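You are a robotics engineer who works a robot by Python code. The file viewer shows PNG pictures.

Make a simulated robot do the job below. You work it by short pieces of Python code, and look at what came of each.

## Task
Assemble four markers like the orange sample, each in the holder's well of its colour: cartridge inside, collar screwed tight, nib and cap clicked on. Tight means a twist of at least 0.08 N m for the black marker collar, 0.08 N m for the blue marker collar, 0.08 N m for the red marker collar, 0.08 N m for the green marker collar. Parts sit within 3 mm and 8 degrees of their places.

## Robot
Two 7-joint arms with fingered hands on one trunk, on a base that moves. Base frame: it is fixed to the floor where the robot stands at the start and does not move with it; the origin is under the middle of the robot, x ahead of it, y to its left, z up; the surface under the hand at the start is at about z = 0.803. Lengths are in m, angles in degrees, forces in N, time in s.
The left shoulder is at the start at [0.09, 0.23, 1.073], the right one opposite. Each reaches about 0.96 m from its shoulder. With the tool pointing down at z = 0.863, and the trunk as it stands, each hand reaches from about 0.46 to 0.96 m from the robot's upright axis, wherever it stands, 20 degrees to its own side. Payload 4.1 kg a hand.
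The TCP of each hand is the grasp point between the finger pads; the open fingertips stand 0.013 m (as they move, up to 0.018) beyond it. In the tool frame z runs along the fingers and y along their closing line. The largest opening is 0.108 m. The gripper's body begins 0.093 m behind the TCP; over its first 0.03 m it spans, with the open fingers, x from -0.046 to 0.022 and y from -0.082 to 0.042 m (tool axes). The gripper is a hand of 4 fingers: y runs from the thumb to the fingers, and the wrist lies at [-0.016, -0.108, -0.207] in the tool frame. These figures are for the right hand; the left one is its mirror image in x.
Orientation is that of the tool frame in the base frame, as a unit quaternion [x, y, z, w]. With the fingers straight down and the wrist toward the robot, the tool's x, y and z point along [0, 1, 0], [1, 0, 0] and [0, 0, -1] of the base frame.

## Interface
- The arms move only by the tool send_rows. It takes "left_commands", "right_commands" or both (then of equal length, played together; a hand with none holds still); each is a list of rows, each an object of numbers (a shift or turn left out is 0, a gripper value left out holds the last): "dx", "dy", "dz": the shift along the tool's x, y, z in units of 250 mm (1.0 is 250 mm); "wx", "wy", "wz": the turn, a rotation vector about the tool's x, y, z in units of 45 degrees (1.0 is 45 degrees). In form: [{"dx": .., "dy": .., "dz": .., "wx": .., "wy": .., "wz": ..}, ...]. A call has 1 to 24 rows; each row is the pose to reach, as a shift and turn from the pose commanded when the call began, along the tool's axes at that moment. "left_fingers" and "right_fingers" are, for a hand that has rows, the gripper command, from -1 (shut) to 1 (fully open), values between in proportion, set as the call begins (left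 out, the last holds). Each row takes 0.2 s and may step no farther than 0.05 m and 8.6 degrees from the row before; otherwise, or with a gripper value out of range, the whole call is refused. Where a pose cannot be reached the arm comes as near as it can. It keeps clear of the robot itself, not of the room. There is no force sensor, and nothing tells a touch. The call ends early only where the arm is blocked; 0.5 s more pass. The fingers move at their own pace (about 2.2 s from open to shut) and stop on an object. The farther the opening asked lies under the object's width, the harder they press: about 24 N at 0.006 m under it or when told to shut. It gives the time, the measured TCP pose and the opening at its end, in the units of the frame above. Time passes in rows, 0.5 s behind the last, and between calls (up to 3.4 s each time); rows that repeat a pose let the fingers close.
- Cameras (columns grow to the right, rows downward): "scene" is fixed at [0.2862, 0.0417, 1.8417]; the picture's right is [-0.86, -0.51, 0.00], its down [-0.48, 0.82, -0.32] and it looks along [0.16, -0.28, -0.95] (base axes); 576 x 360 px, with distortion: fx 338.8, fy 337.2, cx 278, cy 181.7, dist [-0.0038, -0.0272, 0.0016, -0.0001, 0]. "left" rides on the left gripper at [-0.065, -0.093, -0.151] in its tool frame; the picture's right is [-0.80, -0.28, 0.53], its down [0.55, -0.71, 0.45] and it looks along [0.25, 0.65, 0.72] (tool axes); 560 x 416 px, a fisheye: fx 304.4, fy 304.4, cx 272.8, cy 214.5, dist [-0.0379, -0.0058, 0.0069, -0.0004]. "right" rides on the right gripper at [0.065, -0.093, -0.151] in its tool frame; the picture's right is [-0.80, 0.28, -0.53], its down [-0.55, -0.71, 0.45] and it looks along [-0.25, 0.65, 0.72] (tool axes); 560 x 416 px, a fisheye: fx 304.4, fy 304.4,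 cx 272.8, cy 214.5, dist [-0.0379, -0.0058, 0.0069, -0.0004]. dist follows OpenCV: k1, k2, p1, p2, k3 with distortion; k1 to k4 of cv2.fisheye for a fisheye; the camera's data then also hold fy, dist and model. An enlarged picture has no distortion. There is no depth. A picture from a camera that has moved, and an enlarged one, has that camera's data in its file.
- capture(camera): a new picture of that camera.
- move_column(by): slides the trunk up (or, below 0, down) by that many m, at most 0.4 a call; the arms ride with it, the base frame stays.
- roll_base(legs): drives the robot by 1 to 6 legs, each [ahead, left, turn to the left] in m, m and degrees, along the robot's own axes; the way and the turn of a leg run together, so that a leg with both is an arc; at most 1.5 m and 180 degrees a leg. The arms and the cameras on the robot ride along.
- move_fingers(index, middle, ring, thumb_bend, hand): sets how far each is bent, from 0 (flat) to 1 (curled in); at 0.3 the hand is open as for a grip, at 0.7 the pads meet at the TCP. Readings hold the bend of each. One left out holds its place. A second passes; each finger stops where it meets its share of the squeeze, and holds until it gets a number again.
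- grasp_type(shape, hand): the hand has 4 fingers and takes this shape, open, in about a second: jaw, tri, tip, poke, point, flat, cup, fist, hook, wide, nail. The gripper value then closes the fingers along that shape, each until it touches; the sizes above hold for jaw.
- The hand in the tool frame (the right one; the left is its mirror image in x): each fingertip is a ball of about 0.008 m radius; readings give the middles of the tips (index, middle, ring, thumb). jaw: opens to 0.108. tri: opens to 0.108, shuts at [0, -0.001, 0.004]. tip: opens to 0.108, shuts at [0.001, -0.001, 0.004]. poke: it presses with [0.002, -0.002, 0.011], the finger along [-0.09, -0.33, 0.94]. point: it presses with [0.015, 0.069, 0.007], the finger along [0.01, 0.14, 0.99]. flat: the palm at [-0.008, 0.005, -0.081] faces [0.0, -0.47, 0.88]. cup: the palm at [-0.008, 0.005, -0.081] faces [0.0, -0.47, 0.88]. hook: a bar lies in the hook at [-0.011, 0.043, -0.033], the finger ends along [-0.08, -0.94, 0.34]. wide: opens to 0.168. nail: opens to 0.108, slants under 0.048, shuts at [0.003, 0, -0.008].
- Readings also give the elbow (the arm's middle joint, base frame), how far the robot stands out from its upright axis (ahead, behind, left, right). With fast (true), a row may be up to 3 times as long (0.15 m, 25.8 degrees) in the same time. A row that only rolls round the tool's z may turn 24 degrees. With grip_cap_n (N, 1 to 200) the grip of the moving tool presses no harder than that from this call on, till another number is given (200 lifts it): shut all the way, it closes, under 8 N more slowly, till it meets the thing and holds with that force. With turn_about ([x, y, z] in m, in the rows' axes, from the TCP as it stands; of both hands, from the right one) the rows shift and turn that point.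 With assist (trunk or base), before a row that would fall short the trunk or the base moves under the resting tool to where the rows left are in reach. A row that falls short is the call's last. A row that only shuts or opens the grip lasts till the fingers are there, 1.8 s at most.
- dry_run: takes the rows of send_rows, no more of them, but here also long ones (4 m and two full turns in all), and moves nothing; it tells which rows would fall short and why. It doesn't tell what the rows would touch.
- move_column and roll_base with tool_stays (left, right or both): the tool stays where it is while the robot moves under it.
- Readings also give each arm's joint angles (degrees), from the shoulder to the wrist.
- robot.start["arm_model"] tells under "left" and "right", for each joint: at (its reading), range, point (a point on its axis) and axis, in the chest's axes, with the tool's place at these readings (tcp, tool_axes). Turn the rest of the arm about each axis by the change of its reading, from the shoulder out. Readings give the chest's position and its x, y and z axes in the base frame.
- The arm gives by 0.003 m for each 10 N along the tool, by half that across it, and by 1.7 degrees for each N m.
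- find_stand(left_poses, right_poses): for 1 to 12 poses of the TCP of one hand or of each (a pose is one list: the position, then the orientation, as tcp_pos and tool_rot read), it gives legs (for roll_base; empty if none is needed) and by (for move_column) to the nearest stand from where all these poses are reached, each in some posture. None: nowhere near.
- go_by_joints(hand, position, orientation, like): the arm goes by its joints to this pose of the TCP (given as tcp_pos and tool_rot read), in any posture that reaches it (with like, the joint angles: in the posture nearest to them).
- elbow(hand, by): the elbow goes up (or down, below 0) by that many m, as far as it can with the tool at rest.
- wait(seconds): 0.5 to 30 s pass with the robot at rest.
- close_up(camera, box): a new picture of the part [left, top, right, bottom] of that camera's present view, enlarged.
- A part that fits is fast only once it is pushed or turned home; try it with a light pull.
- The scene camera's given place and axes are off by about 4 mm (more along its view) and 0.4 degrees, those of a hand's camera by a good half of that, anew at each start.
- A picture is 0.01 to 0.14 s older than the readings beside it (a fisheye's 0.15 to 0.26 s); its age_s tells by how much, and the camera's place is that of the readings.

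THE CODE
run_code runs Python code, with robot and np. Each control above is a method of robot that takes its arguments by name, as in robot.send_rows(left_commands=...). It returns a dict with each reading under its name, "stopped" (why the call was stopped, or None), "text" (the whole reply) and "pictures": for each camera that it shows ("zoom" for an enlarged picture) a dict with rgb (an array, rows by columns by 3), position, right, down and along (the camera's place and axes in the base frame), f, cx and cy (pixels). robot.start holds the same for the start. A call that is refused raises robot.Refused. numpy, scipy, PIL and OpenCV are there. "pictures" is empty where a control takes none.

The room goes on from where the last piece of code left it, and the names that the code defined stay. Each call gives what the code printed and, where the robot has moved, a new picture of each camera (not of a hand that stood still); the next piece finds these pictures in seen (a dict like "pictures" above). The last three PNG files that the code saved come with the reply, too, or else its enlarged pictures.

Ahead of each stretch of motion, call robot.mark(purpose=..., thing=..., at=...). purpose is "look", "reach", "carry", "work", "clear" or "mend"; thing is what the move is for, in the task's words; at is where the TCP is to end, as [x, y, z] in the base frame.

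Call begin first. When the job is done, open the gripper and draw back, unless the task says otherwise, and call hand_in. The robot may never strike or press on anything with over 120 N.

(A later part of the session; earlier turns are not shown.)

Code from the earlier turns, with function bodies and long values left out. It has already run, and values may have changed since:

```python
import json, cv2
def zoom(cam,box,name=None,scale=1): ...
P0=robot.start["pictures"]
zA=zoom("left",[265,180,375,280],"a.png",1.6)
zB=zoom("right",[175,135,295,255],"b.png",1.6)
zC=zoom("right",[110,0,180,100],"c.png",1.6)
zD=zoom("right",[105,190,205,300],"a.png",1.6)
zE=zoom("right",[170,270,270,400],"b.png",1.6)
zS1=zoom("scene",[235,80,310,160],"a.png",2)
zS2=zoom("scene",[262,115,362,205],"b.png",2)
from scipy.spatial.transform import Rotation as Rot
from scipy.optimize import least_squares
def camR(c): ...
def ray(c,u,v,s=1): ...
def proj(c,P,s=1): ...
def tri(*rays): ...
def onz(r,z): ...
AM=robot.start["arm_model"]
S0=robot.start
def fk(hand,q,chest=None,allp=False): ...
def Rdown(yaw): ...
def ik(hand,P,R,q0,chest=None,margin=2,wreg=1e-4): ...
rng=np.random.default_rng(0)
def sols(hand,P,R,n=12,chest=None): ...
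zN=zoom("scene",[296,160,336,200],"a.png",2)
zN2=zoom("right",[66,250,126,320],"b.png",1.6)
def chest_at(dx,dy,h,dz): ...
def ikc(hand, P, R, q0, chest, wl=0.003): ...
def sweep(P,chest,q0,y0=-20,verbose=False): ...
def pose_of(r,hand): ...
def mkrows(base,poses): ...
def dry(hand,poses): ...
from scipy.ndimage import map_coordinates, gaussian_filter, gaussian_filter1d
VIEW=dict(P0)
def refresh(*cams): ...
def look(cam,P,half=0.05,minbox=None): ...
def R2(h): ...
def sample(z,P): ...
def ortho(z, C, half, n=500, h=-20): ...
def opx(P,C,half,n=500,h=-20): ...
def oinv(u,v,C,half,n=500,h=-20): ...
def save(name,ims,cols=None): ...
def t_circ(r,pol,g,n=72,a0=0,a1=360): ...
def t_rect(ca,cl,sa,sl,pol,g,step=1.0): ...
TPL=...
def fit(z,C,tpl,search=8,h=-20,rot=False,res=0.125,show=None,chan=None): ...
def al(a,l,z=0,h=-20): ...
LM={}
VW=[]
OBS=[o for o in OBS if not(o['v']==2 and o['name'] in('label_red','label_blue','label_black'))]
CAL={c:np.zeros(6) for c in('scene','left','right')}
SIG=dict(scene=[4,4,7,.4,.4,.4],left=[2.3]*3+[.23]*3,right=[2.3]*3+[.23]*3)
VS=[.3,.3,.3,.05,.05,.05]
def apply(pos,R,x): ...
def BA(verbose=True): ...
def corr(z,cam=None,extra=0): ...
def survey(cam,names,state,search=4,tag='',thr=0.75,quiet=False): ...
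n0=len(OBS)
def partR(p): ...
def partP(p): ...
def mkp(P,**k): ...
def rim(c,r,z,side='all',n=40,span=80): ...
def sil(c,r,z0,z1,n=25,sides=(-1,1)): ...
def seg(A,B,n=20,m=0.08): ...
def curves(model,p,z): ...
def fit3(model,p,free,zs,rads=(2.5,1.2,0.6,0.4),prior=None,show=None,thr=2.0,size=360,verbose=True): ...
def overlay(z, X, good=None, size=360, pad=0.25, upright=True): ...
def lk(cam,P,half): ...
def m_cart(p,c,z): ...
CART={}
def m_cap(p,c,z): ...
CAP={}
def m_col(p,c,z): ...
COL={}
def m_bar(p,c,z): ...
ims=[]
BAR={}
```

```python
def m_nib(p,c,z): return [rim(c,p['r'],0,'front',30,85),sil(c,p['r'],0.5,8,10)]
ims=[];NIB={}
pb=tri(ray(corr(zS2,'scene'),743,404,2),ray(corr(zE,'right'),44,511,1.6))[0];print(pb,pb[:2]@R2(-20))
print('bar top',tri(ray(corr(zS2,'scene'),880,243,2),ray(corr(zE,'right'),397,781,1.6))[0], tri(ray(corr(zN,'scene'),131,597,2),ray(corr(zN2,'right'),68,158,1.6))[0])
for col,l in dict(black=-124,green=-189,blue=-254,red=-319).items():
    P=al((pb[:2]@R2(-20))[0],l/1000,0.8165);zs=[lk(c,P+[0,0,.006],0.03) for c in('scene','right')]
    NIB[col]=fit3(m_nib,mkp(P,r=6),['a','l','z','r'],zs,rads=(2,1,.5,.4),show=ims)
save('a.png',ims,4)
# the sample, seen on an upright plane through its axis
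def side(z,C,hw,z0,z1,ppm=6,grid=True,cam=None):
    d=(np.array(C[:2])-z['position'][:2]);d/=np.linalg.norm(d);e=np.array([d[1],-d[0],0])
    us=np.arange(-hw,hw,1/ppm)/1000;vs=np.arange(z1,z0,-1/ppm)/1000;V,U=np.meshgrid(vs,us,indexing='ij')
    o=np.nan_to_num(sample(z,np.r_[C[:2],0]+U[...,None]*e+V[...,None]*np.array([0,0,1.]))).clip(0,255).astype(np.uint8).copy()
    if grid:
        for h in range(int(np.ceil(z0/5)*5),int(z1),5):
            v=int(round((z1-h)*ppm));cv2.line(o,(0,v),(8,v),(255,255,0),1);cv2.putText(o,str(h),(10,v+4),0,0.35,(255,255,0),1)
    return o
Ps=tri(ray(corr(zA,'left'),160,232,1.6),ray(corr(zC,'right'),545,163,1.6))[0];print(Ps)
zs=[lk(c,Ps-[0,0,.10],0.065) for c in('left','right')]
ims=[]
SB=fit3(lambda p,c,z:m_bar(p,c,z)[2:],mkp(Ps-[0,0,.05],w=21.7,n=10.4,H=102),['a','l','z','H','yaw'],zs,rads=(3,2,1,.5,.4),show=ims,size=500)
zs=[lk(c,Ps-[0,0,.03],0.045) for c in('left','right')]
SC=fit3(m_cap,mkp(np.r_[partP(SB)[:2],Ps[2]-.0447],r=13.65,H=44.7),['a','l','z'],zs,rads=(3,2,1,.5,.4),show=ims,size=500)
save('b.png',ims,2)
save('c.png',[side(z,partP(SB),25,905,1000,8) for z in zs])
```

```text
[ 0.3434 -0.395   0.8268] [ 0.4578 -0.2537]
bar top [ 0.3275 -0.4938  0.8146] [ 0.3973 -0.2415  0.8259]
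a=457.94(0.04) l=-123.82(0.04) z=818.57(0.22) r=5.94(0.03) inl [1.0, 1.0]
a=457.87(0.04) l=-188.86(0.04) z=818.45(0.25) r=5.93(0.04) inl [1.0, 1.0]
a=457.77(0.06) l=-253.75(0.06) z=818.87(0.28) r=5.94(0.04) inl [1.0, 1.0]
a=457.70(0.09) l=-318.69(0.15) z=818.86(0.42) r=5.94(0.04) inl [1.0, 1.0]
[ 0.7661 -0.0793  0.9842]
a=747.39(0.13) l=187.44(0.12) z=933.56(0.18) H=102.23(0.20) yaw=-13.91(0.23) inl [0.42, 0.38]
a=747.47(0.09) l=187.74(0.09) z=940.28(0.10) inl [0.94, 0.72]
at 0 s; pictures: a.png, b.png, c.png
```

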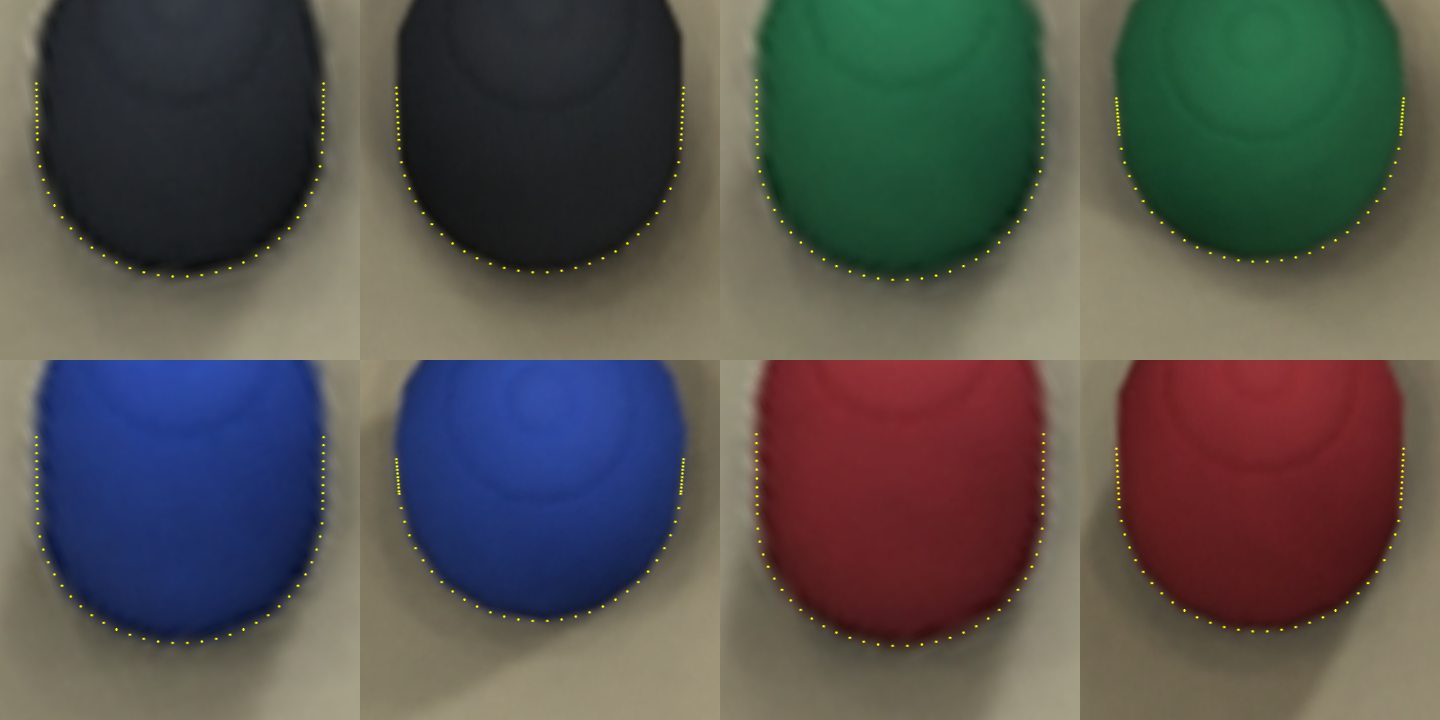

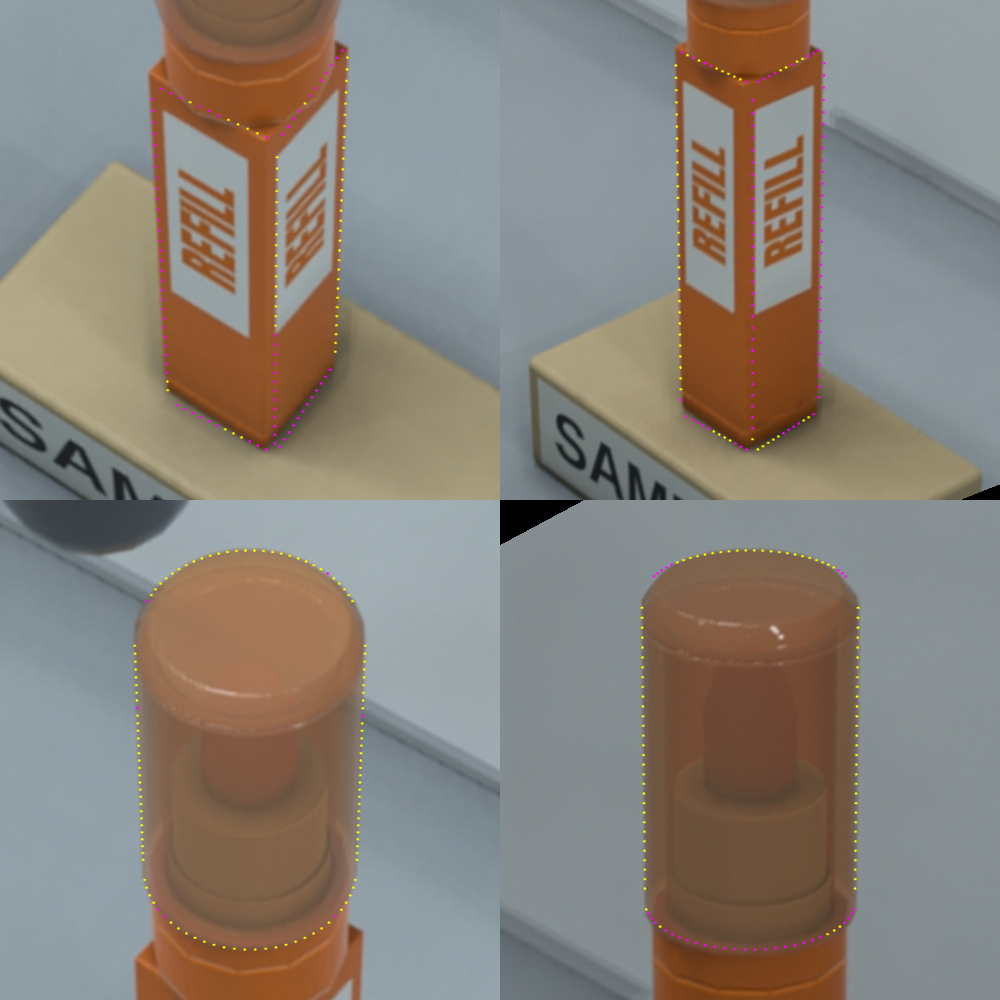

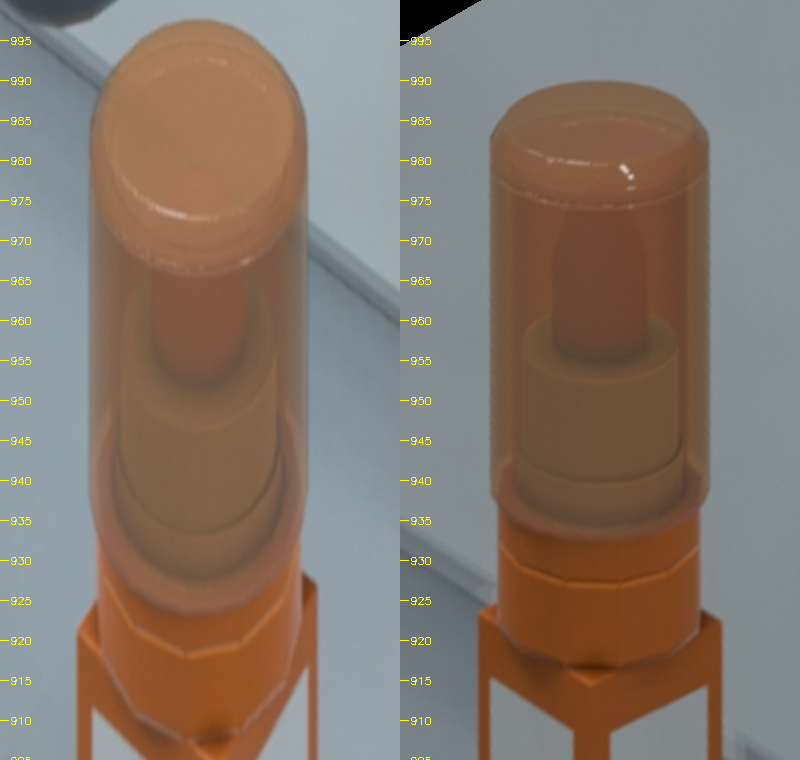

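```python
ST=S0
def upd(r):
    global ST
    ST=r
    for c,v in r.get('pictures',{}).items():
        if c in VIEW: VIEW[c]=v
    if r['stopped']: print('STOPPED:',r['stopped'])
    return r
robot.mark(purpose="reach",thing="green marker barrel",at=[0.325,-0.34,1.066])
r=upd(robot.roll_base(legs=[[-0.06,0.07,0]]))
print(r['text'])
```

```text
time: 1.8
left_tcp_pos: [0.5471, -0.0218, 1.1071]
left_tool_rot: [0.707, 0.707, 0.0, -0.002]
left_grip_width: 0.1075
left_shape: jaw
left_bend: [0.3, 0.3, 0.3, 0.3]
left_fingertips: [[-0.0092, 0.0619, 0.0042], [0.01, 0.0617, 0.0046], [0.0278, 0.0623, -0.0001], [0.0076, -0.0611, 0.0022]]
left_joint angles: [114.6, 32.3, -68.1, 76.3, -100.1, 92.6, -111.9]
left_elbow: [0.3665, 0.3156, 1.2541]
right_tcp_pos: [0.3253, -0.3432, 1.0653]
right_tool_rot: [0.707, 0.707, 0.0, -0.002]
right_grip_width: 0.1073
right_shape: jaw
right_bend: [0.3, 0.3, 0.3, 0.3]
right_fingertips: [[0.0085, 0.061, 0.0034], [-0.0096, 0.0614, 0.004], [-0.0275, 0.062, -0.0008], [-0.0072, -0.0603, 0.0019]]
right_joint angles: [-2.9, 92.7, 48.4, 119.1, -83.5, 96.1, -149.3]
right_elbow: [0.0233, -0.5562, 1.0832]
trunk travel left (down, up): [-0.55, 0.39]
robot x, y, heading: [-0.063, 0.0674, -0.0]
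stands out: [0.689, 0.289, 0.318, 0.695]
chest position: [-0.0571, 0.0638, 1.0424]
chest axes: [[1.0, 0.0, -0.0036], [0.0001, 1.0, 0.0026], [0.0036, -0.0026, 1.0]]
at 2 s; pictures: scene, right, left
```

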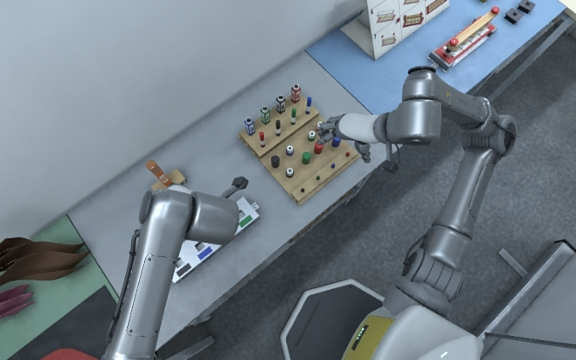

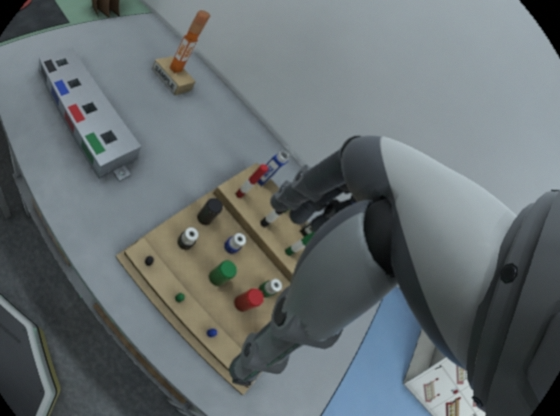

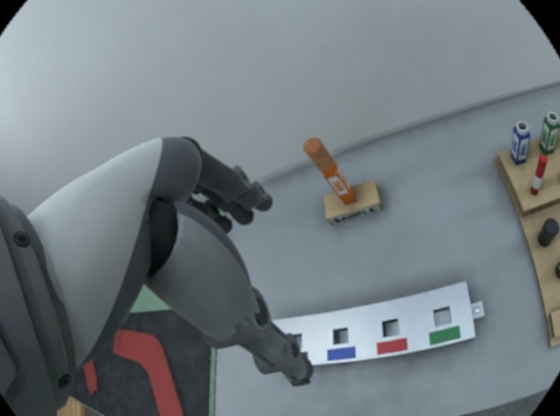

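```python
def now():
    r=robot.capture(camera='right');VIEW['right']=r['pictures']['right'];return r
r=now();print(r['text'])
refresh('left','scene')
print({a:b for a,b in VIEW['right'].items() if a!='rgb'})
i1=survey('right',list(LM),ST,5,'base');i2=survey('left',list(LM),ST,5,'base')
BA()
CMD={h:pose_of(ST,h) for h in('left','right')}
save('a.png',VIEW['scene']['rgb'])
```

```text
taken
{'position': array([ 0.2339, -0.279 ,  1.2174]), 'right': array([ 0.2856, -0.7992,  0.5289]), 'down': array([-0.7069, -0.5483, -0.4468]), 'along': array([ 0.6471, -0.2462, -0.7216]), 'f': 304.4, 'cx': 272.8, 'cy': 214.5, 'fy': 304.4, 'dist': array([-0.0379, -0.0058,  0.0069, -0.0004]), 'model': 'fisheye', 'age_s': 0.238}
right well_green [ 2.58 -1.81] rot -20.12 [-0.21 -0.21] inl 1.00 
right label_green [ 2.77 -1.69] rot -20.13 [-0.06 -0.04] inl 1.00 
right well_red [ 2.68 -1.84] rot -20.21 [-0.21 -0.25] inl 1.00 
right label_red [ 2.78 -1.7 ] rot -20.13 [-0.1  -0.07] inl 1.00 
right well_blue [ 2.78 -1.93] rot -20.21 [-0.18 -0.24] inl 1.00 
right label_blue [ 2.92 -1.82] rot -20.13 [-0.07 -0.02] inl 1.00 
right well_black [ 2.87 -1.97] rot -20.20 [-0.18 -0.23] inl 1.00 
right label_black [ 2.92 -1.8 ] rot -20.12 [-0.09 -0.03] inl 1.00 
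right neck_blue [ 0.19 -1.61] rot -20.00 [0.09 0.12] inl 0.74 X
right neck_green [ 0.56 -3.74] rot -20.00 [0.   5.69] inl 0.10 X
right neck_black [5.31 3.28] rot -20.00 [-0.19 -0.21] inl 0.12 X
right neck_red [-4.47 -4.34] rot -20.00 [0.11 0.  ] inl 0.01 X
right collar_black [ 2.16 -1.18] rot -20.00 [-0.02  0.26] inl 0.97 
right collar_blue [ 1.64 -0.96] rot -20.00 [-0.04  0.26] inl 0.99 
right collar_green [ 1.54 -0.43] rot -20.00 [-0.03  0.25] inl 0.98 
right collar_red [-4.13 -2.25] rot -20.00 [0. 0.] inl 0.00 X
left well_green [ 0.17 -0.53] rot -20.04 [-0.03 -0.12] inl 1.00 
left label_green [ 0.41 -0.56] rot -20.05 [-0.07 -0.11] inl 1.00 
left well_red [ 0.17 -0.87] rot -20.17 [-0.05 -0.05] inl 0.96 
left label_red [ 0.26 -0.93] rot -20.05 [-0.08 -0.1 ] inl 1.00 
left well_blue [ 0.18 -1.21] rot -20.18 [-0.05 -0.03] inl 0.96 
left label_blue [ 0.33 -1.15] rot -20.05 [-0.08 -0.1 ] inl 1.00 
left well_black [ 0.12 -1.59] rot -19.81 [ 0.   -0.17] inl 0.47 X
left label_black [ 0.06 -0.7 ] rot -20.04 [0.13 0.65] inl 0.20 X
left neck_blue [-1.26  0.95] rot -20.00 [0.14 0.04] inl 0.84 
left neck_green [-1.2   1.49] rot -20.00 [0.14 0.04] inl 0.82 
scene [ 1.39  0.44 13.58  0.45 -0.45  0.11] +- [2.3  2.68 3.01 0.15 0.13 0.13]
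left [ 1.43  0.65 -2.92  0.32 -0.02 -0.13] +- [1.64 1.63 1.61 0.14 0.1  0.12]
right [-0.78 -3.34  1.09  0.13  0.29 -0.03] +- [1.67 1.7  1.62 0.13 0.12 0.1 ]
 view 0 scene  16 rms 0.04 [ 0.  0. -0.  0. -0.  0.]
 view 1 left  9 rms 0.03 [ 0.31  0.38  0.31 -0.05 -0.    0.03]
 view 2 right  14 rms 0.04 [0.07 0.05 0.69 0.01 0.02 0.04]
 view 3 right base 11 rms 0.05 [-0.09 -0.11 -0.67 -0.   -0.01 -0.04]
 view 4 left base 8 rms 0.03 [-0.29 -0.37 -0.36  0.07  0.   -0.03]
   collar_black [ 0.4542 -0.3044  0.8487] al [ 530.9 -130.7] +- [1.84 1.7 ] 2.39
   collar_blue [ 0.4922 -0.3714  0.8487] al [ 589.5 -180.6] +- [1.93 1.82] 2.39
   collar_green [ 0.4565 -0.4527  0.8487] al [ 583.8 -269.3] +- [1.93 1.99] 2.39
   collar_red [ 0.4492 -0.4962  0.8487] al [ 591.8 -312.7] +- [1.96 2.12] 2.39
   neck_black [ 0.5903 -0.4816  0.9163] al [ 719.4 -250.6] +- [2.08 2.09] 2.23
   neck_blue [ 0.6341 -0.3621  0.9163] al [ 719.7 -123.4] +- [2.11 1.85] 2.23
   neck_green [ 0.6122 -0.4219  0.9163] al [ 719.6 -187. ] +- [2.09 1.95] 2.23
   neck_red [ 0.5684 -0.5414  0.9163] al [ 719.3 -314.3] +- [2.09 2.25] 2.23
   well_black [0.5888 0.098  0.8443] al [519.8 293.5] +- [2.14 2.14] 2.39
   well_blue [0.5636 0.0289 0.8443] al [519.7 219.9] +- [2.05 1.95] 2.39
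   well_green [ 0.5131 -0.1092  0.8443] al [519.5  72.9] +- [1.91 1.7 ] 2.39
   well_red [ 0.5383 -0.0402  0.8443] al [519.6 146.4] +- [1.97 1.8 ] 2.39
at 2 s; pictures: a.png
```

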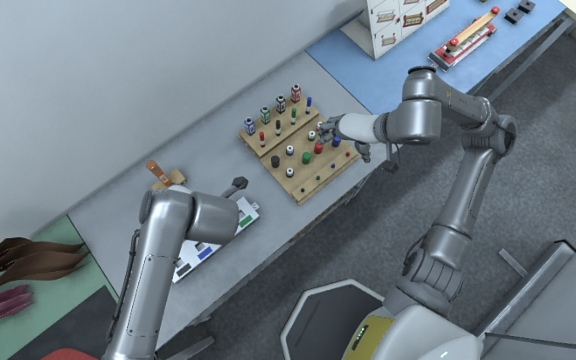

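```python
VS=[.6,.6,.6,.12,.12,.12]
def vpose(v,xc,xv):
    p,R=apply(v['pos'],v['R'],xc)
    if v['cam']=='scene': return p,R
    W=Rot.from_rotvec(np.radians(xv[3:])).as_matrix();t=v['tcp'][0]
    return t+xv[:3]/1000+W@(p-t),W@R
def BA(verbose=True,last=6):
    names=sorted({o['name'] for o in OBS});cams=list(CAL);zg=sorted({n.split('_')[0] for n in names})
    x0=np.r_[np.concatenate([CAL[c] for c in cams]),np.zeros(6*len(VW)),np.concatenate([LM[n][:2]*1000 for n in names]),[np.mean([LM[n][2] for n in names if n.split('_')[0]==k])*1000 for k in zg]]
    i1=18+6*len(VW);i2=i1+2*len(names)
    ov=np.array([o['v'] for o in OBS]);on=np.array([names.index(o['name']) for o in OBS]);D=np.array([o['d'] for o in OBS]);zi=np.array([zg.index(n.split('_')[0]) for n in names])
    E1=np.cross(D,[0,1,0.]);E1/=np.linalg.norm(E1,axis=1)[:,None];E2=np.cross(D,E1)
    def un(x):
        Pn=np.c_[x[i1:i2].reshape(-1,2),x[i2:][zi]]/1000;ps=[];Rs=[]
        for i,v in enumerate(VW):
            k=cams.index(v['cam']);p,R=vpose(v,x[6*k:6*k+6],x[18+6*i:24+6*i]);ps.append(p);Rs.append(R)
        return Pn,np.array(ps),np.array(Rs)
    def res(x):
        Pn,ps,Rs=un(x);X=np.einsum('ni,nij->nj',Pn[on]-ps[ov],Rs[ov])*1000
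        return np.c_[(X*E1).sum(1),(X*E2).sum(1)]
    def f(x):
        e=res(x).ravel()/0.07;e=np.sign(e)*np.sqrt(2*4*(np.sqrt(1+e*e/4)-1))
        xy=x[i1:i2].reshape(-1,2);dist=lambda a,b:np.linalg.norm(xy[names.index(a)]-xy[names.index(b)])
        ex=[(x[i2+zg.index('label')]-x[i2+zg.index('well')]-0.2)/0.2,(dist('well_green','well_black')-225)/.1,(dist('neck_blue','neck_red')-195)/.1]
        return np.r_[e,x[:18]/np.concatenate([SIG[c] for c in cams]),x[18:i1]/np.tile(VS,len(VW)),(x[i1:]-x0[i1:])/100,ex]
    s=least_squares(f,x0,x_scale='jac');x=s.x;sd=np.sqrt(np.diag(np.linalg.inv(s.jac.T@s.jac)))
    Pn,_,_=un(x)
    for i,n in enumerate(names): LM[n]=Pn[i]
    for k,c in enumerate(cams): CAL[c]=x[6*k:6*k+6]
    for i,v in enumerate(VW): v['x']=x[18+6*i:24+6*i]
    if verbose:
        for k,c in enumerate(cams): print(c,np.round(CAL[c],2),'+-',np.round(sd[6*k:6*k+6],2))
        e=res(x)
        for i,v in list(enumerate(VW))[-last:]:
            if (ov==i).any(): print(' view',i,v['cam'],v['tag'],(ov==i).sum(),'rms %.2f'%np.sqrt((e[ov==i]**2).mean()),np.round(v['x'],2))
        for i,n in enumerate(names):
            if n in('well_green','well_black','neck_blue','neck_red','collar_blue'): print('  ',n,'al',np.round(LM[n][:2]@R2(-20)*1000,1),'z %.1f'%(LM[n][2]*1000),'+-',np.round(sd[i1+2*i:i1+2*i+2],2),'%.2f'%sd[i2+zi[i]])
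REF0=dict(neck_blue=al(.723,-.124,.9083))   # frame in which the parts were measured
BA()
CH=(np.array(ST['chest position']),np.array(ST['chest axes']).T)
# left hand: out of the way, its camera looking along the holder
CAMOFF=dict(left=np.array([-0.065,-0.093,-0.151]),right=np.array([0.065,-0.093,-0.151]))
def fakecam(hand,P,R):
    c=dict(VIEW[hand]);Pn,Rn=pose_of(ST,hand);M=R@Rn.T
    c.update(position=P+R@CAMOFF[hand],right=M@c['right'],down=M@c['down'],along=M@c['along']);return c
for yaw,pitch in((-80,0),(-80,20),(-70,20),(-70,30),(-60,30)):
    R=Rdown(yaw)@Rot.from_euler('x',-pitch,degrees=True).as_matrix()
    P=al(0.43,0.68,1.04)-R@CAMOFF['left'];c=fakecam('left',P,R)
    print(yaw,pitch,P,P[:2]@R2(-20),'fingers',R[:,2])
    print('   ',np.round(proj(c,[LM['well_green'],LM['well_black'],LM['well_green']+[0,0,.14],LM['well_black']+[0,0,.14],LM['neck_blue'],LM['neck_red'],al(.458,-.32,.82)])).tolist())
    print('   ',dry('left',[(P,R)]).split('\n')[0])
```

```text
scene [-0.12  1.52  1.43  0.4  -0.37  0.05] +- [2.13 2.16 1.65 0.12 0.11 0.14]
left [-0.02  0.04 -0.84  0.14  0.   -0.07] +- [1.61 1.64 1.59 0.15 0.11 0.13]
right [ 0.16 -0.24  0.74  0.02  0.14 -0.06] +- [1.61 1.61 1.64 0.13 0.13 0.12]
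 view 0 scene  16 rms 0.04 [ 0. -0. -0. -0. -0.  0.]
 view 1 left  9 rms 0.02 [ 0.11 -0.47 -0.81  0.03 -0.01  0.01]
 view 2 right  14 rms 0.02 [ 1.25 -1.15 -0.78  0.04 -0.02 -0.02]
 view 3 right base 11 rms 0.03 [-1.21  1.14  0.76 -0.07 -0.    0.02]
 view 4 left base 8 rms 0.02 [-0.15  0.46  0.85 -0.05 -0.03 -0.02]
   collar_blue al [ 591.9 -183.2] z 839.8 +- [1.87 1.64] 1.66
   neck_blue al [ 724.9 -124.7] z 908.2 +- [1.79 1.73] 1.73
   neck_red al [ 724.7 -319.6] z 908.2 +- [1.95 1.69] 1.73
   well_black al [520.4 300.4] z 835.4 +- [1.96 1.7 ] 1.63
   well_green al [520.2  75.4] z 835.4 +- [1.82 1.63] 1.63
-80 0 [0.7168 0.4116 0.889 ] [0.5328 0.632 ] fingers [ 0.  0. -1.]
    [[337.0, -7.0], [339.0, 45.0], [302.0, -62.0], [287.0, -36.0], [253.0, -21.0], [266.0, -37.0], [355.0, -47.0]]
    left hand would fall short: row 1 (row 1: joint 7 at its end (1 is at the shoulder); short by 0.273 m and 42.0 degrees; another posture of the arm reaches the last pose; with assist the robot looks for a place from which the rows are in reach)
-80 20 [0.7248 0.3663 0.9299] [0.5558 0.5921] fingers [ 0.0594 -0.3368 -0.9397]
    [[399.0, 77.0], [401.0, 131.0], [363.0, 18.0], [351.0, 45.0], [318.0, 60.0], [330.0, 43.0], [413.0, 33.0]]
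    left hand would fall short: row 1 (row 1: joint 7 at its end (1 is at the shoulder); short by 0.237 m and 42.0 degrees; another posture of the arm reaches the last pose; with assist the robot looks for a place from which the rows are in reach)
-70 20 [0.7453 0.3835 0.9299] [0.5692 0.6153] fingers [ 0.117  -0.3214 -0.9397]
    [[443.0, 58.0], [443.0, 113.0], [409.0, -4.0], [396.0, 22.0], [363.0, 34.0], [376.0, 19.0], [460.0, 16.0]]
    left hand would fall short: row 1 (row 1: joint 7 at its end (1 is at the shoulder); short by 0.235 m and 35.0 degrees; another posture of the arm reaches the last pose; with assist the robot looks for a place from which the rows are in reach)
-70 30 [0.7511 0.3675 0.9557] [0.5801 0.6022] fingers [ 0.171  -0.4698 -0.866 ]
    [[471.0, 99.0], [471.0, 156.0], [438.0, 36.0], [426.0, 64.0], [394.0, 76.0], [406.0, 60.0], [486.0, 55.0]]
    left hand would fall short: row 1 (row 1: joint 7 at its end (1 is at the shoulder); short by 0.221 m and 36.0 degrees; another posture of the arm reaches the last pose; with assist the robot looks for a place from which the rows are in reach)
-60 30 [0.771  0.3893 0.9557] [0.5913 0.6295] fingers [ 0.25  -0.433 -0.866]
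    [[515.0, 83.0], [512.0, 140.0], [482.0, 16.0], [470.0, 43.0], [438.0, 53.0], [450.0, 38.0], [531.0, 39.0]]
    left hand would fall short: row 1 (row 1: joint 7 at its end (1 is at the shoulder); short by 0.217 m and 30.0 degrees; another posture of the arm reaches the last pose; with assist the robot looks for a place from which the rows are in reach)
at 2 s; pictures: scene
```

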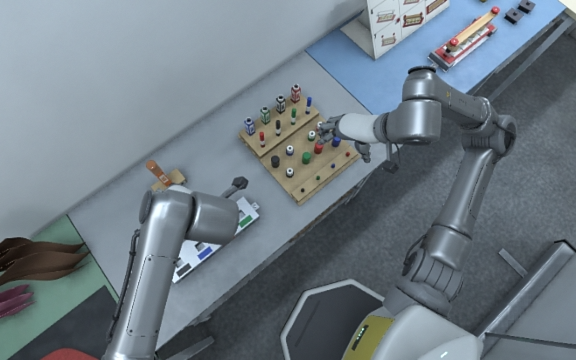

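```python
for nm,s in(('start',S0),('base',ST)):
    for h in('left','right'):
        c=s['pictures'][h];P,R=pose_of(s,h)
        print(nm,h,c['position'],R.T@(c['position']-P),(R.T@camR(c)).T.ravel())
print(VIEW['right']['position'],VIEW['left']['position'])
print(S0['right_tool_rot'],ST['right_tool_rot'])
for yaw,pitch,a,l in((-80,20,.43,.68),(-90,25,.43,.68),(-90,40,.43,.68),(-100,30,.43,.68)):
    R=Rdown(yaw)@Rot.from_euler('x',-pitch,degrees=True).as_matrix()
    P=al(a,l,1.04)-R@CAMOFF['left'];c=fakecam('left',P,R)
    print(yaw,pitch,P,P[:2]@R2(-20),'fingers',R[:,2])
    print('   ',np.round(proj(c,[LM['well_green'],LM['well_black'],LM['well_green']+[0,0,.14],LM['well_black']+[0,0,.14],LM['neck_blue'],LM['neck_red'],al(.458,-.32,.82)])).tolist())
    for q in sols('left',P,R,14,CH): print('    ',np.round(q),np.round(fk('left',q,CH,True)[2][3],2))
```

```text
start left [ 0.5151 -0.1536  1.2591] [-0.0646 -0.0917 -0.1511] [-0.7975 -0.2834  0.5325  0.5498 -0.7048  0.4484  0.2483  0.6504  0.7179]
start right [ 0.2915 -0.3442  1.2177] [ 0.0654 -0.0938 -0.1519] [-0.7969  0.2836 -0.5334 -0.5502 -0.7052  0.4472 -0.2494  0.6499  0.718 ]
Traceback (most recent call last):
  File "code21", line 4, in <module>
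    c=s['pictures'][h];P,R=pose_of(s,h)
      ~~~~~~~~~~~~~^^^
KeyError: 'left'
at 2 s; pictures: none, as the robot has not moved
```

```python
print(ST['pictures'].keys())
for h in('left','right'):
    for c in (seen.get(h),VIEW[h]):
        if c is None: continue
        P,R=pose_of(ST,h)
        print(h,c['position'],R.T@(c['position']-P),(R.T@camR(c)).T.ravel())
print(S0['right_tool_rot'],ST['right_tool_rot'])
for yaw,pitch,a,l in((-80,20,.43,.68),(-90,25,.43,.68),(-90,40,.43,.68),(-100,30,.43,.68)):
    R=Rdown(yaw)@Rot.from_euler('x',-pitch,degrees=True).as_matrix()
    P=al(a,l,1.04)-R@CAMOFF['left'];c=fakecam('left',P,R)
    print(yaw,pitch,P,P[:2]@R2(-20),'fingers',R[:,2])
    print('   ',np.round(proj(c,[LM['well_green'],LM['well_black'],LM['well_green']+[0,0,.14],LM['well_black']+[0,0,.14],LM['neck_blue'],LM['neck_red'],al(.458,-.32,.82)])).tolist())
    for q in sols('left',P,R,14,CH): print('    ',np.round(q),np.round(fk('left',q,CH,True)[2][3],2))
```

```text
dict_keys([])
left [ 0.4552 -0.0866  1.2577] [-0.0644 -0.0923 -0.1505] [-0.7975 -0.2833  0.5327  0.5496 -0.7055  0.4475  0.2491  0.6496  0.7183]
left [ 0.4552 -0.0866  1.2577] [-0.0644 -0.0923 -0.1505] [-0.7975 -0.2833  0.5327  0.5496 -0.7055  0.4475  0.2491  0.6496  0.7183]
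right [ 0.2339 -0.279   1.2174] [ 0.0646 -0.0918 -0.1517] [-0.7977  0.2841 -0.5319 -0.5496 -0.7056  0.4473 -0.2483  0.6491  0.719 ]
right [ 0.2339 -0.279   1.2174] [ 0.0646 -0.0918 -0.1517] [-0.7977  0.2841 -0.5319 -0.5496 -0.7056  0.4473 -0.2483  0.6491  0.719 ]
[0.707, 0.707, 0.0, -0.001] [0.707, 0.707, 0.0, -0.002]
-80 20 [0.7248 0.3663 0.9299] [0.5558 0.5921] fingers [ 0.0594 -0.3368 -0.9397]
    [[399.0, 77.0], [401.0, 131.0], [363.0, 18.0], [351.0, 45.0], [318.0, 60.0], [330.0, 43.0], [413.0, 33.0]]
     [ 83.  36. 145.   5. 109. 100.  79.] [0.38 0.46 1.04]
     [ 74.  39.  -9.  37.  92. -99. -68.] [0.38 0.45 1.03]
     [ 80.  46. -45.  33. 124. -89. -74.] [0.37 0.47 1.07]
     [ 96.  29. 145.  36. 102. 104.  62.] [0.4  0.39 1.1 ]
     [  77.   30.   23.   33.   58. -109.  -73.] [0.4  0.41 1.03]
     [ 95.  29. 145.  36. 102. 104.  62.] [0.4  0.39 1.1 ]
     [  84.   43. -116.   13.   11.   92.   80.] [0.38 0.45 1.05]
     [  87.   29.   56.   16.   19. -107.  -85.] [0.4  0.4  1.09]
     [  84.   43. -121.   14.   15.   92.   79.] [0.38 0.45 1.05]
-90 25 [0.7016 0.3438 0.9425] [0.5417 0.5631] fingers [ 0.     -0.4226 -0.9063]
    [[370.0, 121.0], [376.0, 176.0], [333.0, 65.0], [322.0, 93.0], [291.0, 110.0], [302.0, 93.0], [383.0, 76.0]]
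     [  87.   42. -140.   16.   35.  100.   72.] [0.39 0.45 1.06]
     [  87.   42. -142.   17.   37.  100.   72.] [0.39 0.45 1.06]
     [ 84.  31. 118.  14. 138. 113.  72.] [0.39 0.43 1.05]
     [ 94.  29. 145.  32. 104. 113.  60.] [0.4  0.39 1.09]
     [  80.   43.  -34.   28.  120. -100.  -78.] [0.38 0.45 1.07]
     [  88.   42. -142.   18.   37.   99.   71.] [0.39 0.45 1.07]
     [  76.   35.    4.   32.   85. -110.  -74.] [0.39 0.43 1.04]
     [  77.   32.   14.   31.   75. -113.  -75.] [0.4  0.42 1.04]
     [  88.   42. -145.   19.   39.  100.   71.] [0.39 0.45 1.07]
-90 40 [0.7016 0.3236 0.9841] [0.5486 0.5441] fingers [ 0.     -0.6428 -0.766 ]
    [[415.0, 187.0], [419.0, 243.0], [380.0, 130.0], [369.0, 159.0], [338.0, 175.0], [349.0, 158.0], [428.0, 141.0]]
     [  78.   36.    4.   26.   99. -108.  -73.] [0.39 0.44 1.05]
     [  78.   37.   -0.   25.  104. -107.  -74.] [0.39 0.44 1.06]
     [  79.   38.   -4.   24.  107. -106.  -75.] [0.39 0.44 1.06]
     [  83.   33.   31.   17.   68. -113.  -79.] [0.4  0.42 1.08]
     [  83.   33.   32.   17.   68. -113.  -79.] [0.4  0.42 1.08]
-100 30 [0.6736 0.327  0.9557] [0.5211 0.5376] fingers [-0.0868 -0.4924 -0.866 ]
    [[344.0, 170.0], [352.0, 224.0], [305.0, 115.0], [295.0, 144.0], [265.0, 163.0], [275.0, 145.0], [355.0, 123.0]]
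     [  79.   38.  -13.   27.  108. -113.  -79.] [0.39 0.43 1.06]
     [  84.   38.  -24.   17.  113. -113.  -85.] [0.4  0.42 1.09]
     [  79.   38.  -13.   27.  107. -113.  -79.] [0.39 0.43 1.06]
at 2 s; pictures: none, as the robot has not moved
```

```python
MOUNT={}
for h in('left','right'):
    Ms=[pose_of(S0,h)[1].T@camR(P0[h]),pose_of(ST,h)[1].T@camR(VIEW[h])];MOUNT[h]=Rot.from_matrix(Ms).mean().as_matrix()
def fish(hand,P,R,X):
    Y=(np.atleast_2d(X)-(P+R@CAMOFF[hand]))@(R@MOUNT[hand]);r=np.hypot(Y[:,0],Y[:,1]);th=np.arctan2(r,Y[:,2]);td=th*(1-.0379*th**2)
    return np.c_[272.8+304.4*td*Y[:,0]/r,214.5+304.4*td*Y[:,1]/r]
TG=np.array([LM['well_green'],LM['well_black'],LM['well_green']+[0,0,.13],LM['well_black']+[0,0,.13]])
qL=np.array(ST['left_joint angles']);rg=np.array(AM['left']['range']);mid=rg.mean(1);hf=(rg[:,1]-rg[:,0])/2
pos=lambda x:np.maximum(x,0)
def cost(q):
    P,R,pts,_=fk('left',q,CH,True);c=P+R@CAMOFF['left'];ca=c[:2]@R2(-20);uv=fish('left',P,R,TG)
    hp=np.array([P+R@np.array(k) for k in([0,.078,.01],[0,-.07,.01],[.05,.07,0],[0,0,-.1],[-.065,-.093,-.151])]);hl=(hp[:,:2]@R2(-20))[:,1]
    return np.r_[(ca[0]-.41)/.02,(ca[1]-.66)/.04,(c[2]-1.04)/.02,pos(330-uv[:,0])/5,pos(uv[:,0]-500)/5,pos(50-uv[:,1])/5,pos(uv[:,1]-370)/5,pos(np.hypot(uv[:,0]-273,uv[:,1]-214)-250)/5,pos(.56-hl)/.005,pos(.90-hp[:,2])/.005,pos(.95-pts[3:,2])/.005,(q-qL)/60,pos(np.abs(q-mid)-(hf-12))/2,pos(35-q[3])/2]
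out=[]
for i in range(30):
    s=least_squares(cost,np.clip(qL+rng.normal(0,50,7)*(i>0),rg[:,0]+5,rg[:,1]-5),max_nfev=80);out.append((s.cost,s.x))
out.sort(key=lambda o:o[0]);seen_=[];CAND=[]
for cst,q in out:
    if any(np.abs(q-k).max()<10 for k in seen_): continue
    seen_.append(q);P,R,pts,_=fk('left',q,CH,True);c=P+R@CAMOFF['left'];CAND.append((q,P,R))
    print('%.1f'%cst,np.round(q),'tcp',P,'cam',c[:2]@R2(-20),c[2].round(3),'elbow',pts[3].round(2),'z',R[:,2].round(2),'y',R[:,1].round(2),np.round(fish('left',P,R,TG)).tolist())
    print('    ',dry('left',[(P,R)]).split('\n')[0])
    if len(seen_)>4: break
```

```text
2.9 [  82.   78.  -99.   63.  -23.  103. -102.] tcp [0.5061 0.4216 0.9745] cam [0.4087 0.7243] 1.05 elbow [0.24 0.61 1.12] z [-0.28 -0.96 -0.02] y [-0.26  0.1  -0.96] [[457.0, 265.0], [464.0, 214.0], [472.0, 321.0], [491.0, 292.0]]
     every row is in reach
4.6 [  50.   59.  -36.   55.  -40.   67. -160.] tcp [0.6652 0.378  0.9669] cam [0.4079 0.706 ] 1.08 elbow [0.27 0.59 0.96] z [-0.19 -0.97 -0.15] y [ 0.94 -0.13 -0.31] [[382.0, 370.0], [330.0, 353.0], [440.0, 358.0], [409.0, 337.0]]
     every row is in reach
5.0 [ 100.   56. -121.   38. -152.  -70.  -98.] tcp [0.7419 0.3794 0.9829] cam [0.4005 0.6781] 1.04 elbow [0.34 0.5  1.17] z [ 0.32 -0.52 -0.79] y [ 0.28 -0.74  0.61] [[499.0, 106.0], [498.0, 166.0], [462.0, 50.0], [449.0, 85.0]]
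     left hand would fall short: row 1 (row 1: joint 7 at its end (1 is at the shoulder); short by 0.207 m and 34.0 degrees; another posture of the arm reaches the last pose; with assist the robot looks for a place from which the rows are in reach)
6.8 [ 67.  53. -41.  35. -23.  79.  54.] tcp [0.7409 0.3965 1.0667] cam [0.4018 0.7238] 1.037 elbow [0.34 0.53 1.02] z [ 0.65 -0.61 -0.45] y [-0.3  -0.75  0.58] [[467.0, 68.0], [500.0, 109.0], [410.0, 49.0], [422.0, 81.0]]
     left hand would fall short: row 1 (row 1: joint 7 at its end (1 is at the shoulder); short by 0.221 m and 52.0 degrees; another posture of the arm reaches the last pose; with assist the robot looks for a place from which the rows are in reach)
18.2 [ 95.  25. 136.  46. 120. 105.  75.] tcp [0.7333 0.3806 0.9421] cam [0.418  0.6773] 1.047 elbow [0.41 0.37 1.1 ] z [ 0.05 -0.46 -0.89] y [ 0.46 -0.78  0.43] [[481.0, 112.0], [467.0, 168.0], [463.0, 49.0], [443.0, 78.0]]
     left hand would fall short: row 1 (row 1: joint 7 at its end (1 is at the shoulder); short by 0.211 m and 30.0 degrees; another posture of the arm reaches the last pose; with assist the robot looks for a place from which the rows are in reach)
at 2 s; pictures: scene
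```

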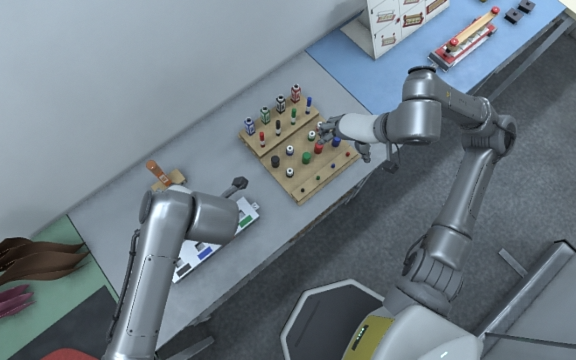

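```python
qq,PL,RL=CAND[0];PL=PL+al(0.0,-0.04,0)
print(PL,np.round(fish('left',PL,RL,TG)).tolist(),np.degrees(Rot.from_matrix(RL@CMD['left'][1].T).magnitude()))
def dry2(poses):
    return robot.dry_run(right_commands=mkrows(CMD['right'],poses),left_commands=mkrows(CMD['left'],[(PL,RL)]*len(poses)))['text']
A=lambda p,z,y=-20:(np.r_[p[:2],z],Rdown(y))
for col in('green','blue','black','red'):
    b=LM['neck_'+col];w=LM['well_'+col]
    print(col,[l for l in dry2([A(b,.96),A(b,.89),A(b,.94),A(w,.95),A(w,.89)]).split('\n') if 'fingertips' not in l])
for col in('green','red','blue','black'):
    w=LM['well_'+col]
    print(col,[l for l in dry2([A(LM['neck_green'],.96),A(w,.95)]+[A(w,.92,y) for y in (0,15,30,45,15,-20,-50,-80,-100,-120,-140,-160)]).split('\n') if 'fingertips' not in l])
for col in('green','red'):
    print(col,ikc('right',np.r_[LM['neck_'+col][:2],.95],Rdown(-20),[55,88,-48,85,-100,65,-140],CH))
```

```text
[0.4924 0.3841 0.9745] [[458.0, 258.0], [465.0, 200.0], [474.0, 317.0], [496.0, 283.0]] 119.07316626036688
green ['every row is in reach']
blue ['every row is in reach']
black ['every row is in reach']
red ['every row is in reach']
green ['every row is in reach']
red ['every row is in reach']
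blue ['every row is in reach']
black ['right hand would fall short: row 13, 14 (row 13: joint 3, 6 at its end (1 is at the shoulder); short by 0.001 m and 18.0 degrees; no clear posture reaches the last pose from here; it does with the base 0.1 m ahead and 0.0 to the left and the trunk moved by 0.15; with assist the robot looks for a place from which the rows are in reach)']
green (array([  65.6611,   83.3428,  -49.1328,   80.8134, -106.1054,   71.8859, -145.2488]), np.float64(2.3789451443967846e-05), np.float64(0.005267552598020515))
red (array([  55.4285,   92.9922,  -46.0593,   72.7563,  -93.9152,   63.3403, -162.7091]), np.float64(7.233122442223482e-05), np.float64(0.019503192804057577))
at 2 s; pictures: scene
```

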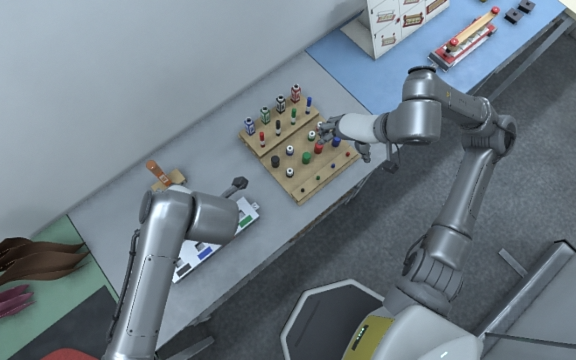

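```python
from scipy.spatial.transform import Slerp
def gv(w): return float(np.clip(2*w/0.108-1,-1,1))
def path(start,wps,step=0.04,astep=7.5,blend=0.03,n=None,ease=True):
    pts=[np.array(start[0],float)]+[np.array(w[0],float) for w in wps];Rs=[start[1]]+[w[1] for w in wps]
    sl=Slerp(np.arange(len(Rs)),Rot.from_matrix(Rs))
    L=[np.linalg.norm(b-a) for a,b in zip(pts,pts[1:])]
    bl=blend if isinstance(blend,(list,tuple)) else [blend]*len(pts)
    lin=lambda u:(lambda i:pts[i]+(pts[i+1]-pts[i])*(u-i))(min(int(u),len(L)-1))
    U=np.linspace(0,len(L),200*len(L)+1);X=np.array([lin(u) for u in U])
    for i in range(1,len(L)):
        f0=min(.5,bl[i-1]/max(L[i-1],1e-9));f1=min(.5,bl[i-1]/max(L[i],1e-9))
        m=(U>=i-f0)&(U<=i+f1)
        if m.sum()>2:
            t=((U[m]-(i-f0))/(f0+f1))[:,None];X[m]=(1-t)**2*lin(i-f0)+2*t*(1-t)*pts[i]+t*t*lin(i+f1)
    Q=sl(U);da=np.degrees((Q[1:]*Q[:-1].inv()).magnitude())
    s=np.r_[0,np.cumsum(np.maximum(np.linalg.norm(np.diff(X,axis=0),axis=1)/step,da/astep)+1e-9)]
    def prof(n):
        w=np.ones(n)
        if ease and n>=3:
            w[0]=.55;w[-1]=.35
            if n>=6: w[-2]=.7
        return w
    if n is None:
        n=1
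        while s[-1]/prof(n).sum()>1: n+=1
    w=prof(n);u=np.interp(np.cumsum(w)/w.sum()*s[-1],s,U);u[-1]=U[-1]
    return [(np.array([np.interp(k,U,X[:,j]) for j in range(3)]),sl(k).as_matrix()) for k in u]
def send(poses,fingers=None,left=None,cap=None,quiet=False):
    kw=dict(right_commands=mkrows(CMD['right'],poses))
    if fingers is not None: kw['right_fingers']=fingers
    if cap is not None: kw['grip_cap_n']=cap
    if left is not None: kw['left_commands']=mkrows(CMD['left'],left)
    r=upd(robot.send_rows(**kw));CMD['right']=poses[-1]
    if left is not None: CMD['left']=left[-1]
    if not quiet or r['stopped']: rep(r)
    return r
def rep(r):
    P,R=pose_of(r,'right');e=(P-CMD['right'][0])*1000
    print('t',r['time'],'cmd al',np.round(CMD['right'][0][:2]@R2(-20)*1000,1),round(CMD['right'][0][2]*1000,1),'err',np.round(np.r_[e[:2]@R2(-20),e[2]],1),np.round(np.degrees(Rot.from_matrix(R@CMD['right'][1].T).as_rotvec()),2),'w',r['right_grip_width'],'q',np.round(r['right_joint angles']).astype(int).tolist(),'chest z',r['chest position'][2])
    print('   tips',np.round(np.array(r['right_fingertips'])*1000,1).tolist(),'bend',r['right_bend'])
robot.mark(purpose="reach",thing="green marker barrel",at=[*LM['neck_green'][:2],0.935])
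r=upd(robot.grasp_type(shape="tri",hand="right"));rep(r)
tgt=A(LM['neck_green'],.94)
pr=path(CMD['right'],[(tgt[0]+[-.02,0,.05],tgt[1]),tgt],n=19,blend=.05)
pl=path(CMD['left'],[(PL,RL)],n=19)
r=send(pr,gv(.045),left=pl);print(r['text'])
```

```text
t 2.7 cmd al [ 423.1 -211.2] 1065.3 err [-0.6  0.3  0.6] [ 0.08 -0.08 -0.  ] w 0.1053 q [-3, 93, 48, 119, -84, 96, -149] chest z 1.0425
   tips [[10.0, 61.1, 4.6], [-9.6, 61.4, 4.0], [-26.8, -7.7, -56.1], [-7.2, -60.3, 1.9]] bend [0.3, 0.3, 0.93, 0.31]
t 6.9 cmd al [ 724.8 -189.7] 940.0 err [-0.3  2.1 -0.2] [ 0.16 -0.03  0.3 ] w 0.0455 q [-52, 142, 28, 75, -59, 35, -153] chest z 1.0416
   tips [[8.7, 30.2, 3.6], [-10.5, 30.5, 4.0], [-26.9, -6.5, -59.1], [-2.7, -30.7, 3.2]] bend [0.53, 0.54, 0.95, 0.53]
time: 6.9
left_tcp_pos: [0.4931, 0.3858, 0.9749]
left_tool_rot: [0.002, 0.715, -0.672, -0.191]
left_grip_width: 0.1078
left_shape: jaw
left_bend: [0.3, 0.3, 0.3, 0.3]
left_fingertips: [[-0.0092, 0.0619, 0.0042], [0.01, 0.0617, 0.0046], [0.0278, 0.0623, -0.0001], [0.0076, -0.0611, 0.0022]]
left_joint angles: [60.6, 75.9, -59.3, 70.4, -37.7, 104.5, -85.2]
left_elbow: [0.2297, 0.6296, 1.0531]
right_tcp_pos: [0.6167, -0.4241, 0.9398]
right_tool_rot: [0.818, 0.576, 0.001, -0.001]
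right_grip_width: 0.0455
right_shape: tri
right_bend: [0.53, 0.54, 0.95, 0.53]
right_fingertips: [[0.0087, 0.0302, 0.0036], [-0.0105, 0.0305, 0.004], [-0.0269, -0.0065, -0.0591], [-0.0027, -0.0307, 0.0032]]
right_joint angles: [-51.6, 142.2, 28.1, 74.7, -58.9, 35.2, -153.0]
right_elbow: [0.1904, -0.427, 1.2566]
left joints allow a turn about the tool's z of: [120.0, -20.0]
right joints allow a turn about the tool's z of: [40.0, -10.0]
trunk travel left (down, up): [-0.55, 0.39]
robot x, y, heading: [-0.063, 0.0673, -0.0]
stands out: [0.743, 0.289, 0.639, 0.588]
chest position: [-0.057, 0.0677, 1.0416]
chest axes: [[1.0, -0.0001, -0.0041], [0.0001, 1.0, -0.0002], [0.0041, 0.0002, 1.0]]
at 7 s; pictures: scene, right, left
```

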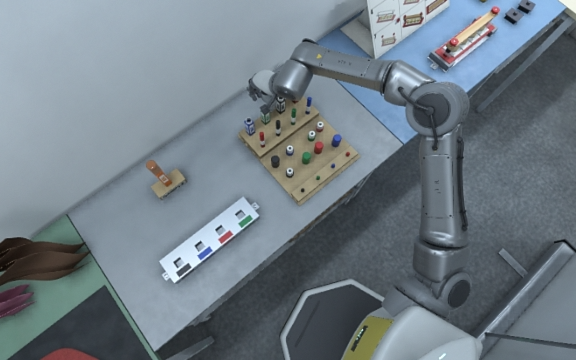

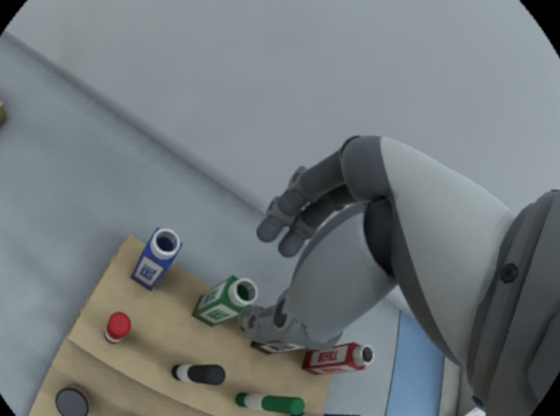

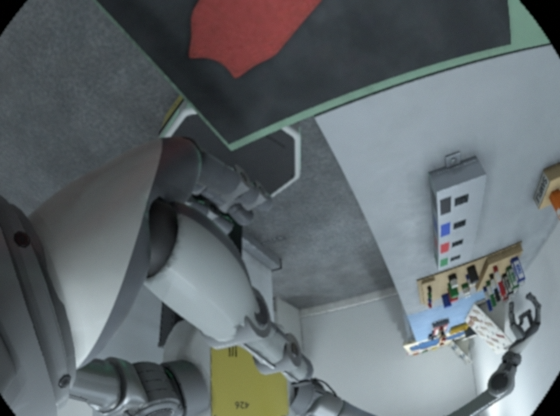

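```python
refresh('right','left','scene')
i1=survey('right',list(LM),ST,5,'over green',0.7);i2=survey('left',[k for k in LM if k[:4] in('well','labe','coll')],ST,8,'parked',0.6)
save('a.png',i1+i2,6)
BA()
```

```text
right neck_blue [-0.17 -1.06] rot -20.00 [0.19 0.06] inl 0.97 
right neck_green [-0.2  -0.92] rot -20.00 [0.19 0.1 ] inl 0.90 
right neck_black [-3.41  1.03] rot -20.00 [1.21 0.16] inl 0.10 X
right neck_red [-0.15 -0.98] rot -20.00 [0.2  0.05] inl 0.80 
left well_green [-3.75  7.61] rot -20.22 [-0.25 -0.87] inl 0.89 X
left label_green [-3.54  7.23] rot -20.11 [-0.11 -0.35] inl 0.91 
left well_red [-3.69  6.66] rot -20.11 [-0.27 -0.77] inl 0.99 X
left label_red [-3.49  6.28] rot -20.11 [-0.12 -0.37] inl 0.98 
left well_blue [-3.61  5.77] rot -20.08 [-0.24 -0.64] inl 1.00 X
left label_blue [-3.41  5.43] rot -20.11 [-0.08 -0.29] inl 1.00 
left well_black [-3.51  4.98] rot -20.08 [-0.22 -0.5 ] inl 1.00 
left label_black [-3.39  4.66] rot -20.10 [-0.08 -0.27] inl 1.00 
left collar_black [-4.17 11.02] rot -20.00 [-0.22  0.25] inl 0.50 X
left collar_blue [-3.42 -1.1 ] rot -20.00 [-0.4  -0.12] inl 0.11 X
left collar_green [2.5  3.93] rot -20.00 [-0.65 -0.71] inl 0.14 X
left collar_red [5.   8.24] rot -20.00 [-0.77 -0.08] inl 0.10 X
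scene [ 0.04  1.61  1.85  0.33 -0.31  0.08] +- [1.62 1.87 1.29 0.1  0.09 0.08]
left [ 0.88  1.16 -0.87  0.11  0.04 -0.01] +- [1.23 0.82 0.89 0.1  0.08 0.1 ]
right [-0.75  0.8   0.28 -0.05  0.08 -0.03] +- [0.81 0.83 1.27 0.1  0.1  0.09]
 view 1 left  9 rms 0.02 [ 0.01 -0.31 -0.73  0.04  0.01  0.02]
 view 2 right  14 rms 0.02 [ 1.26 -1.26 -0.82  0.03 -0.01 -0.03]
 view 3 right base 11 rms 0.03 [-1.18  1.08  0.84 -0.09 -0.    0.  ]
 view 4 left base 8 rms 0.02 [-0.24  0.66  1.03 -0.04 -0.02 -0.01]
 view 5 right over green 3 rms 0.01 [-0.04  0.22 -0.08  0.03 -0.01  0.02]
 view 6 left parked 5 rms 0.04 [ 0.22 -0.4  -0.22  0.01 -0.04  0.01]
   collar_blue al [ 590.1 -183.6] z 838.9 +- [0.81 1.1 ] 0.95
   neck_blue al [ 723.2 -125.2] z 907.1 +- [0.78 1.17] 0.97
   neck_red al [ 722.9 -320.1] z 907.1 +- [0.91 1.14] 0.97
   well_black al [519.  300.1] z 834.6 +- [0.79 1.15] 0.92
   well_green al [518.6  75.1] z 834.6 +- [0.73 1.1 ] 0.92
at 7 s; pictures: a.png
```

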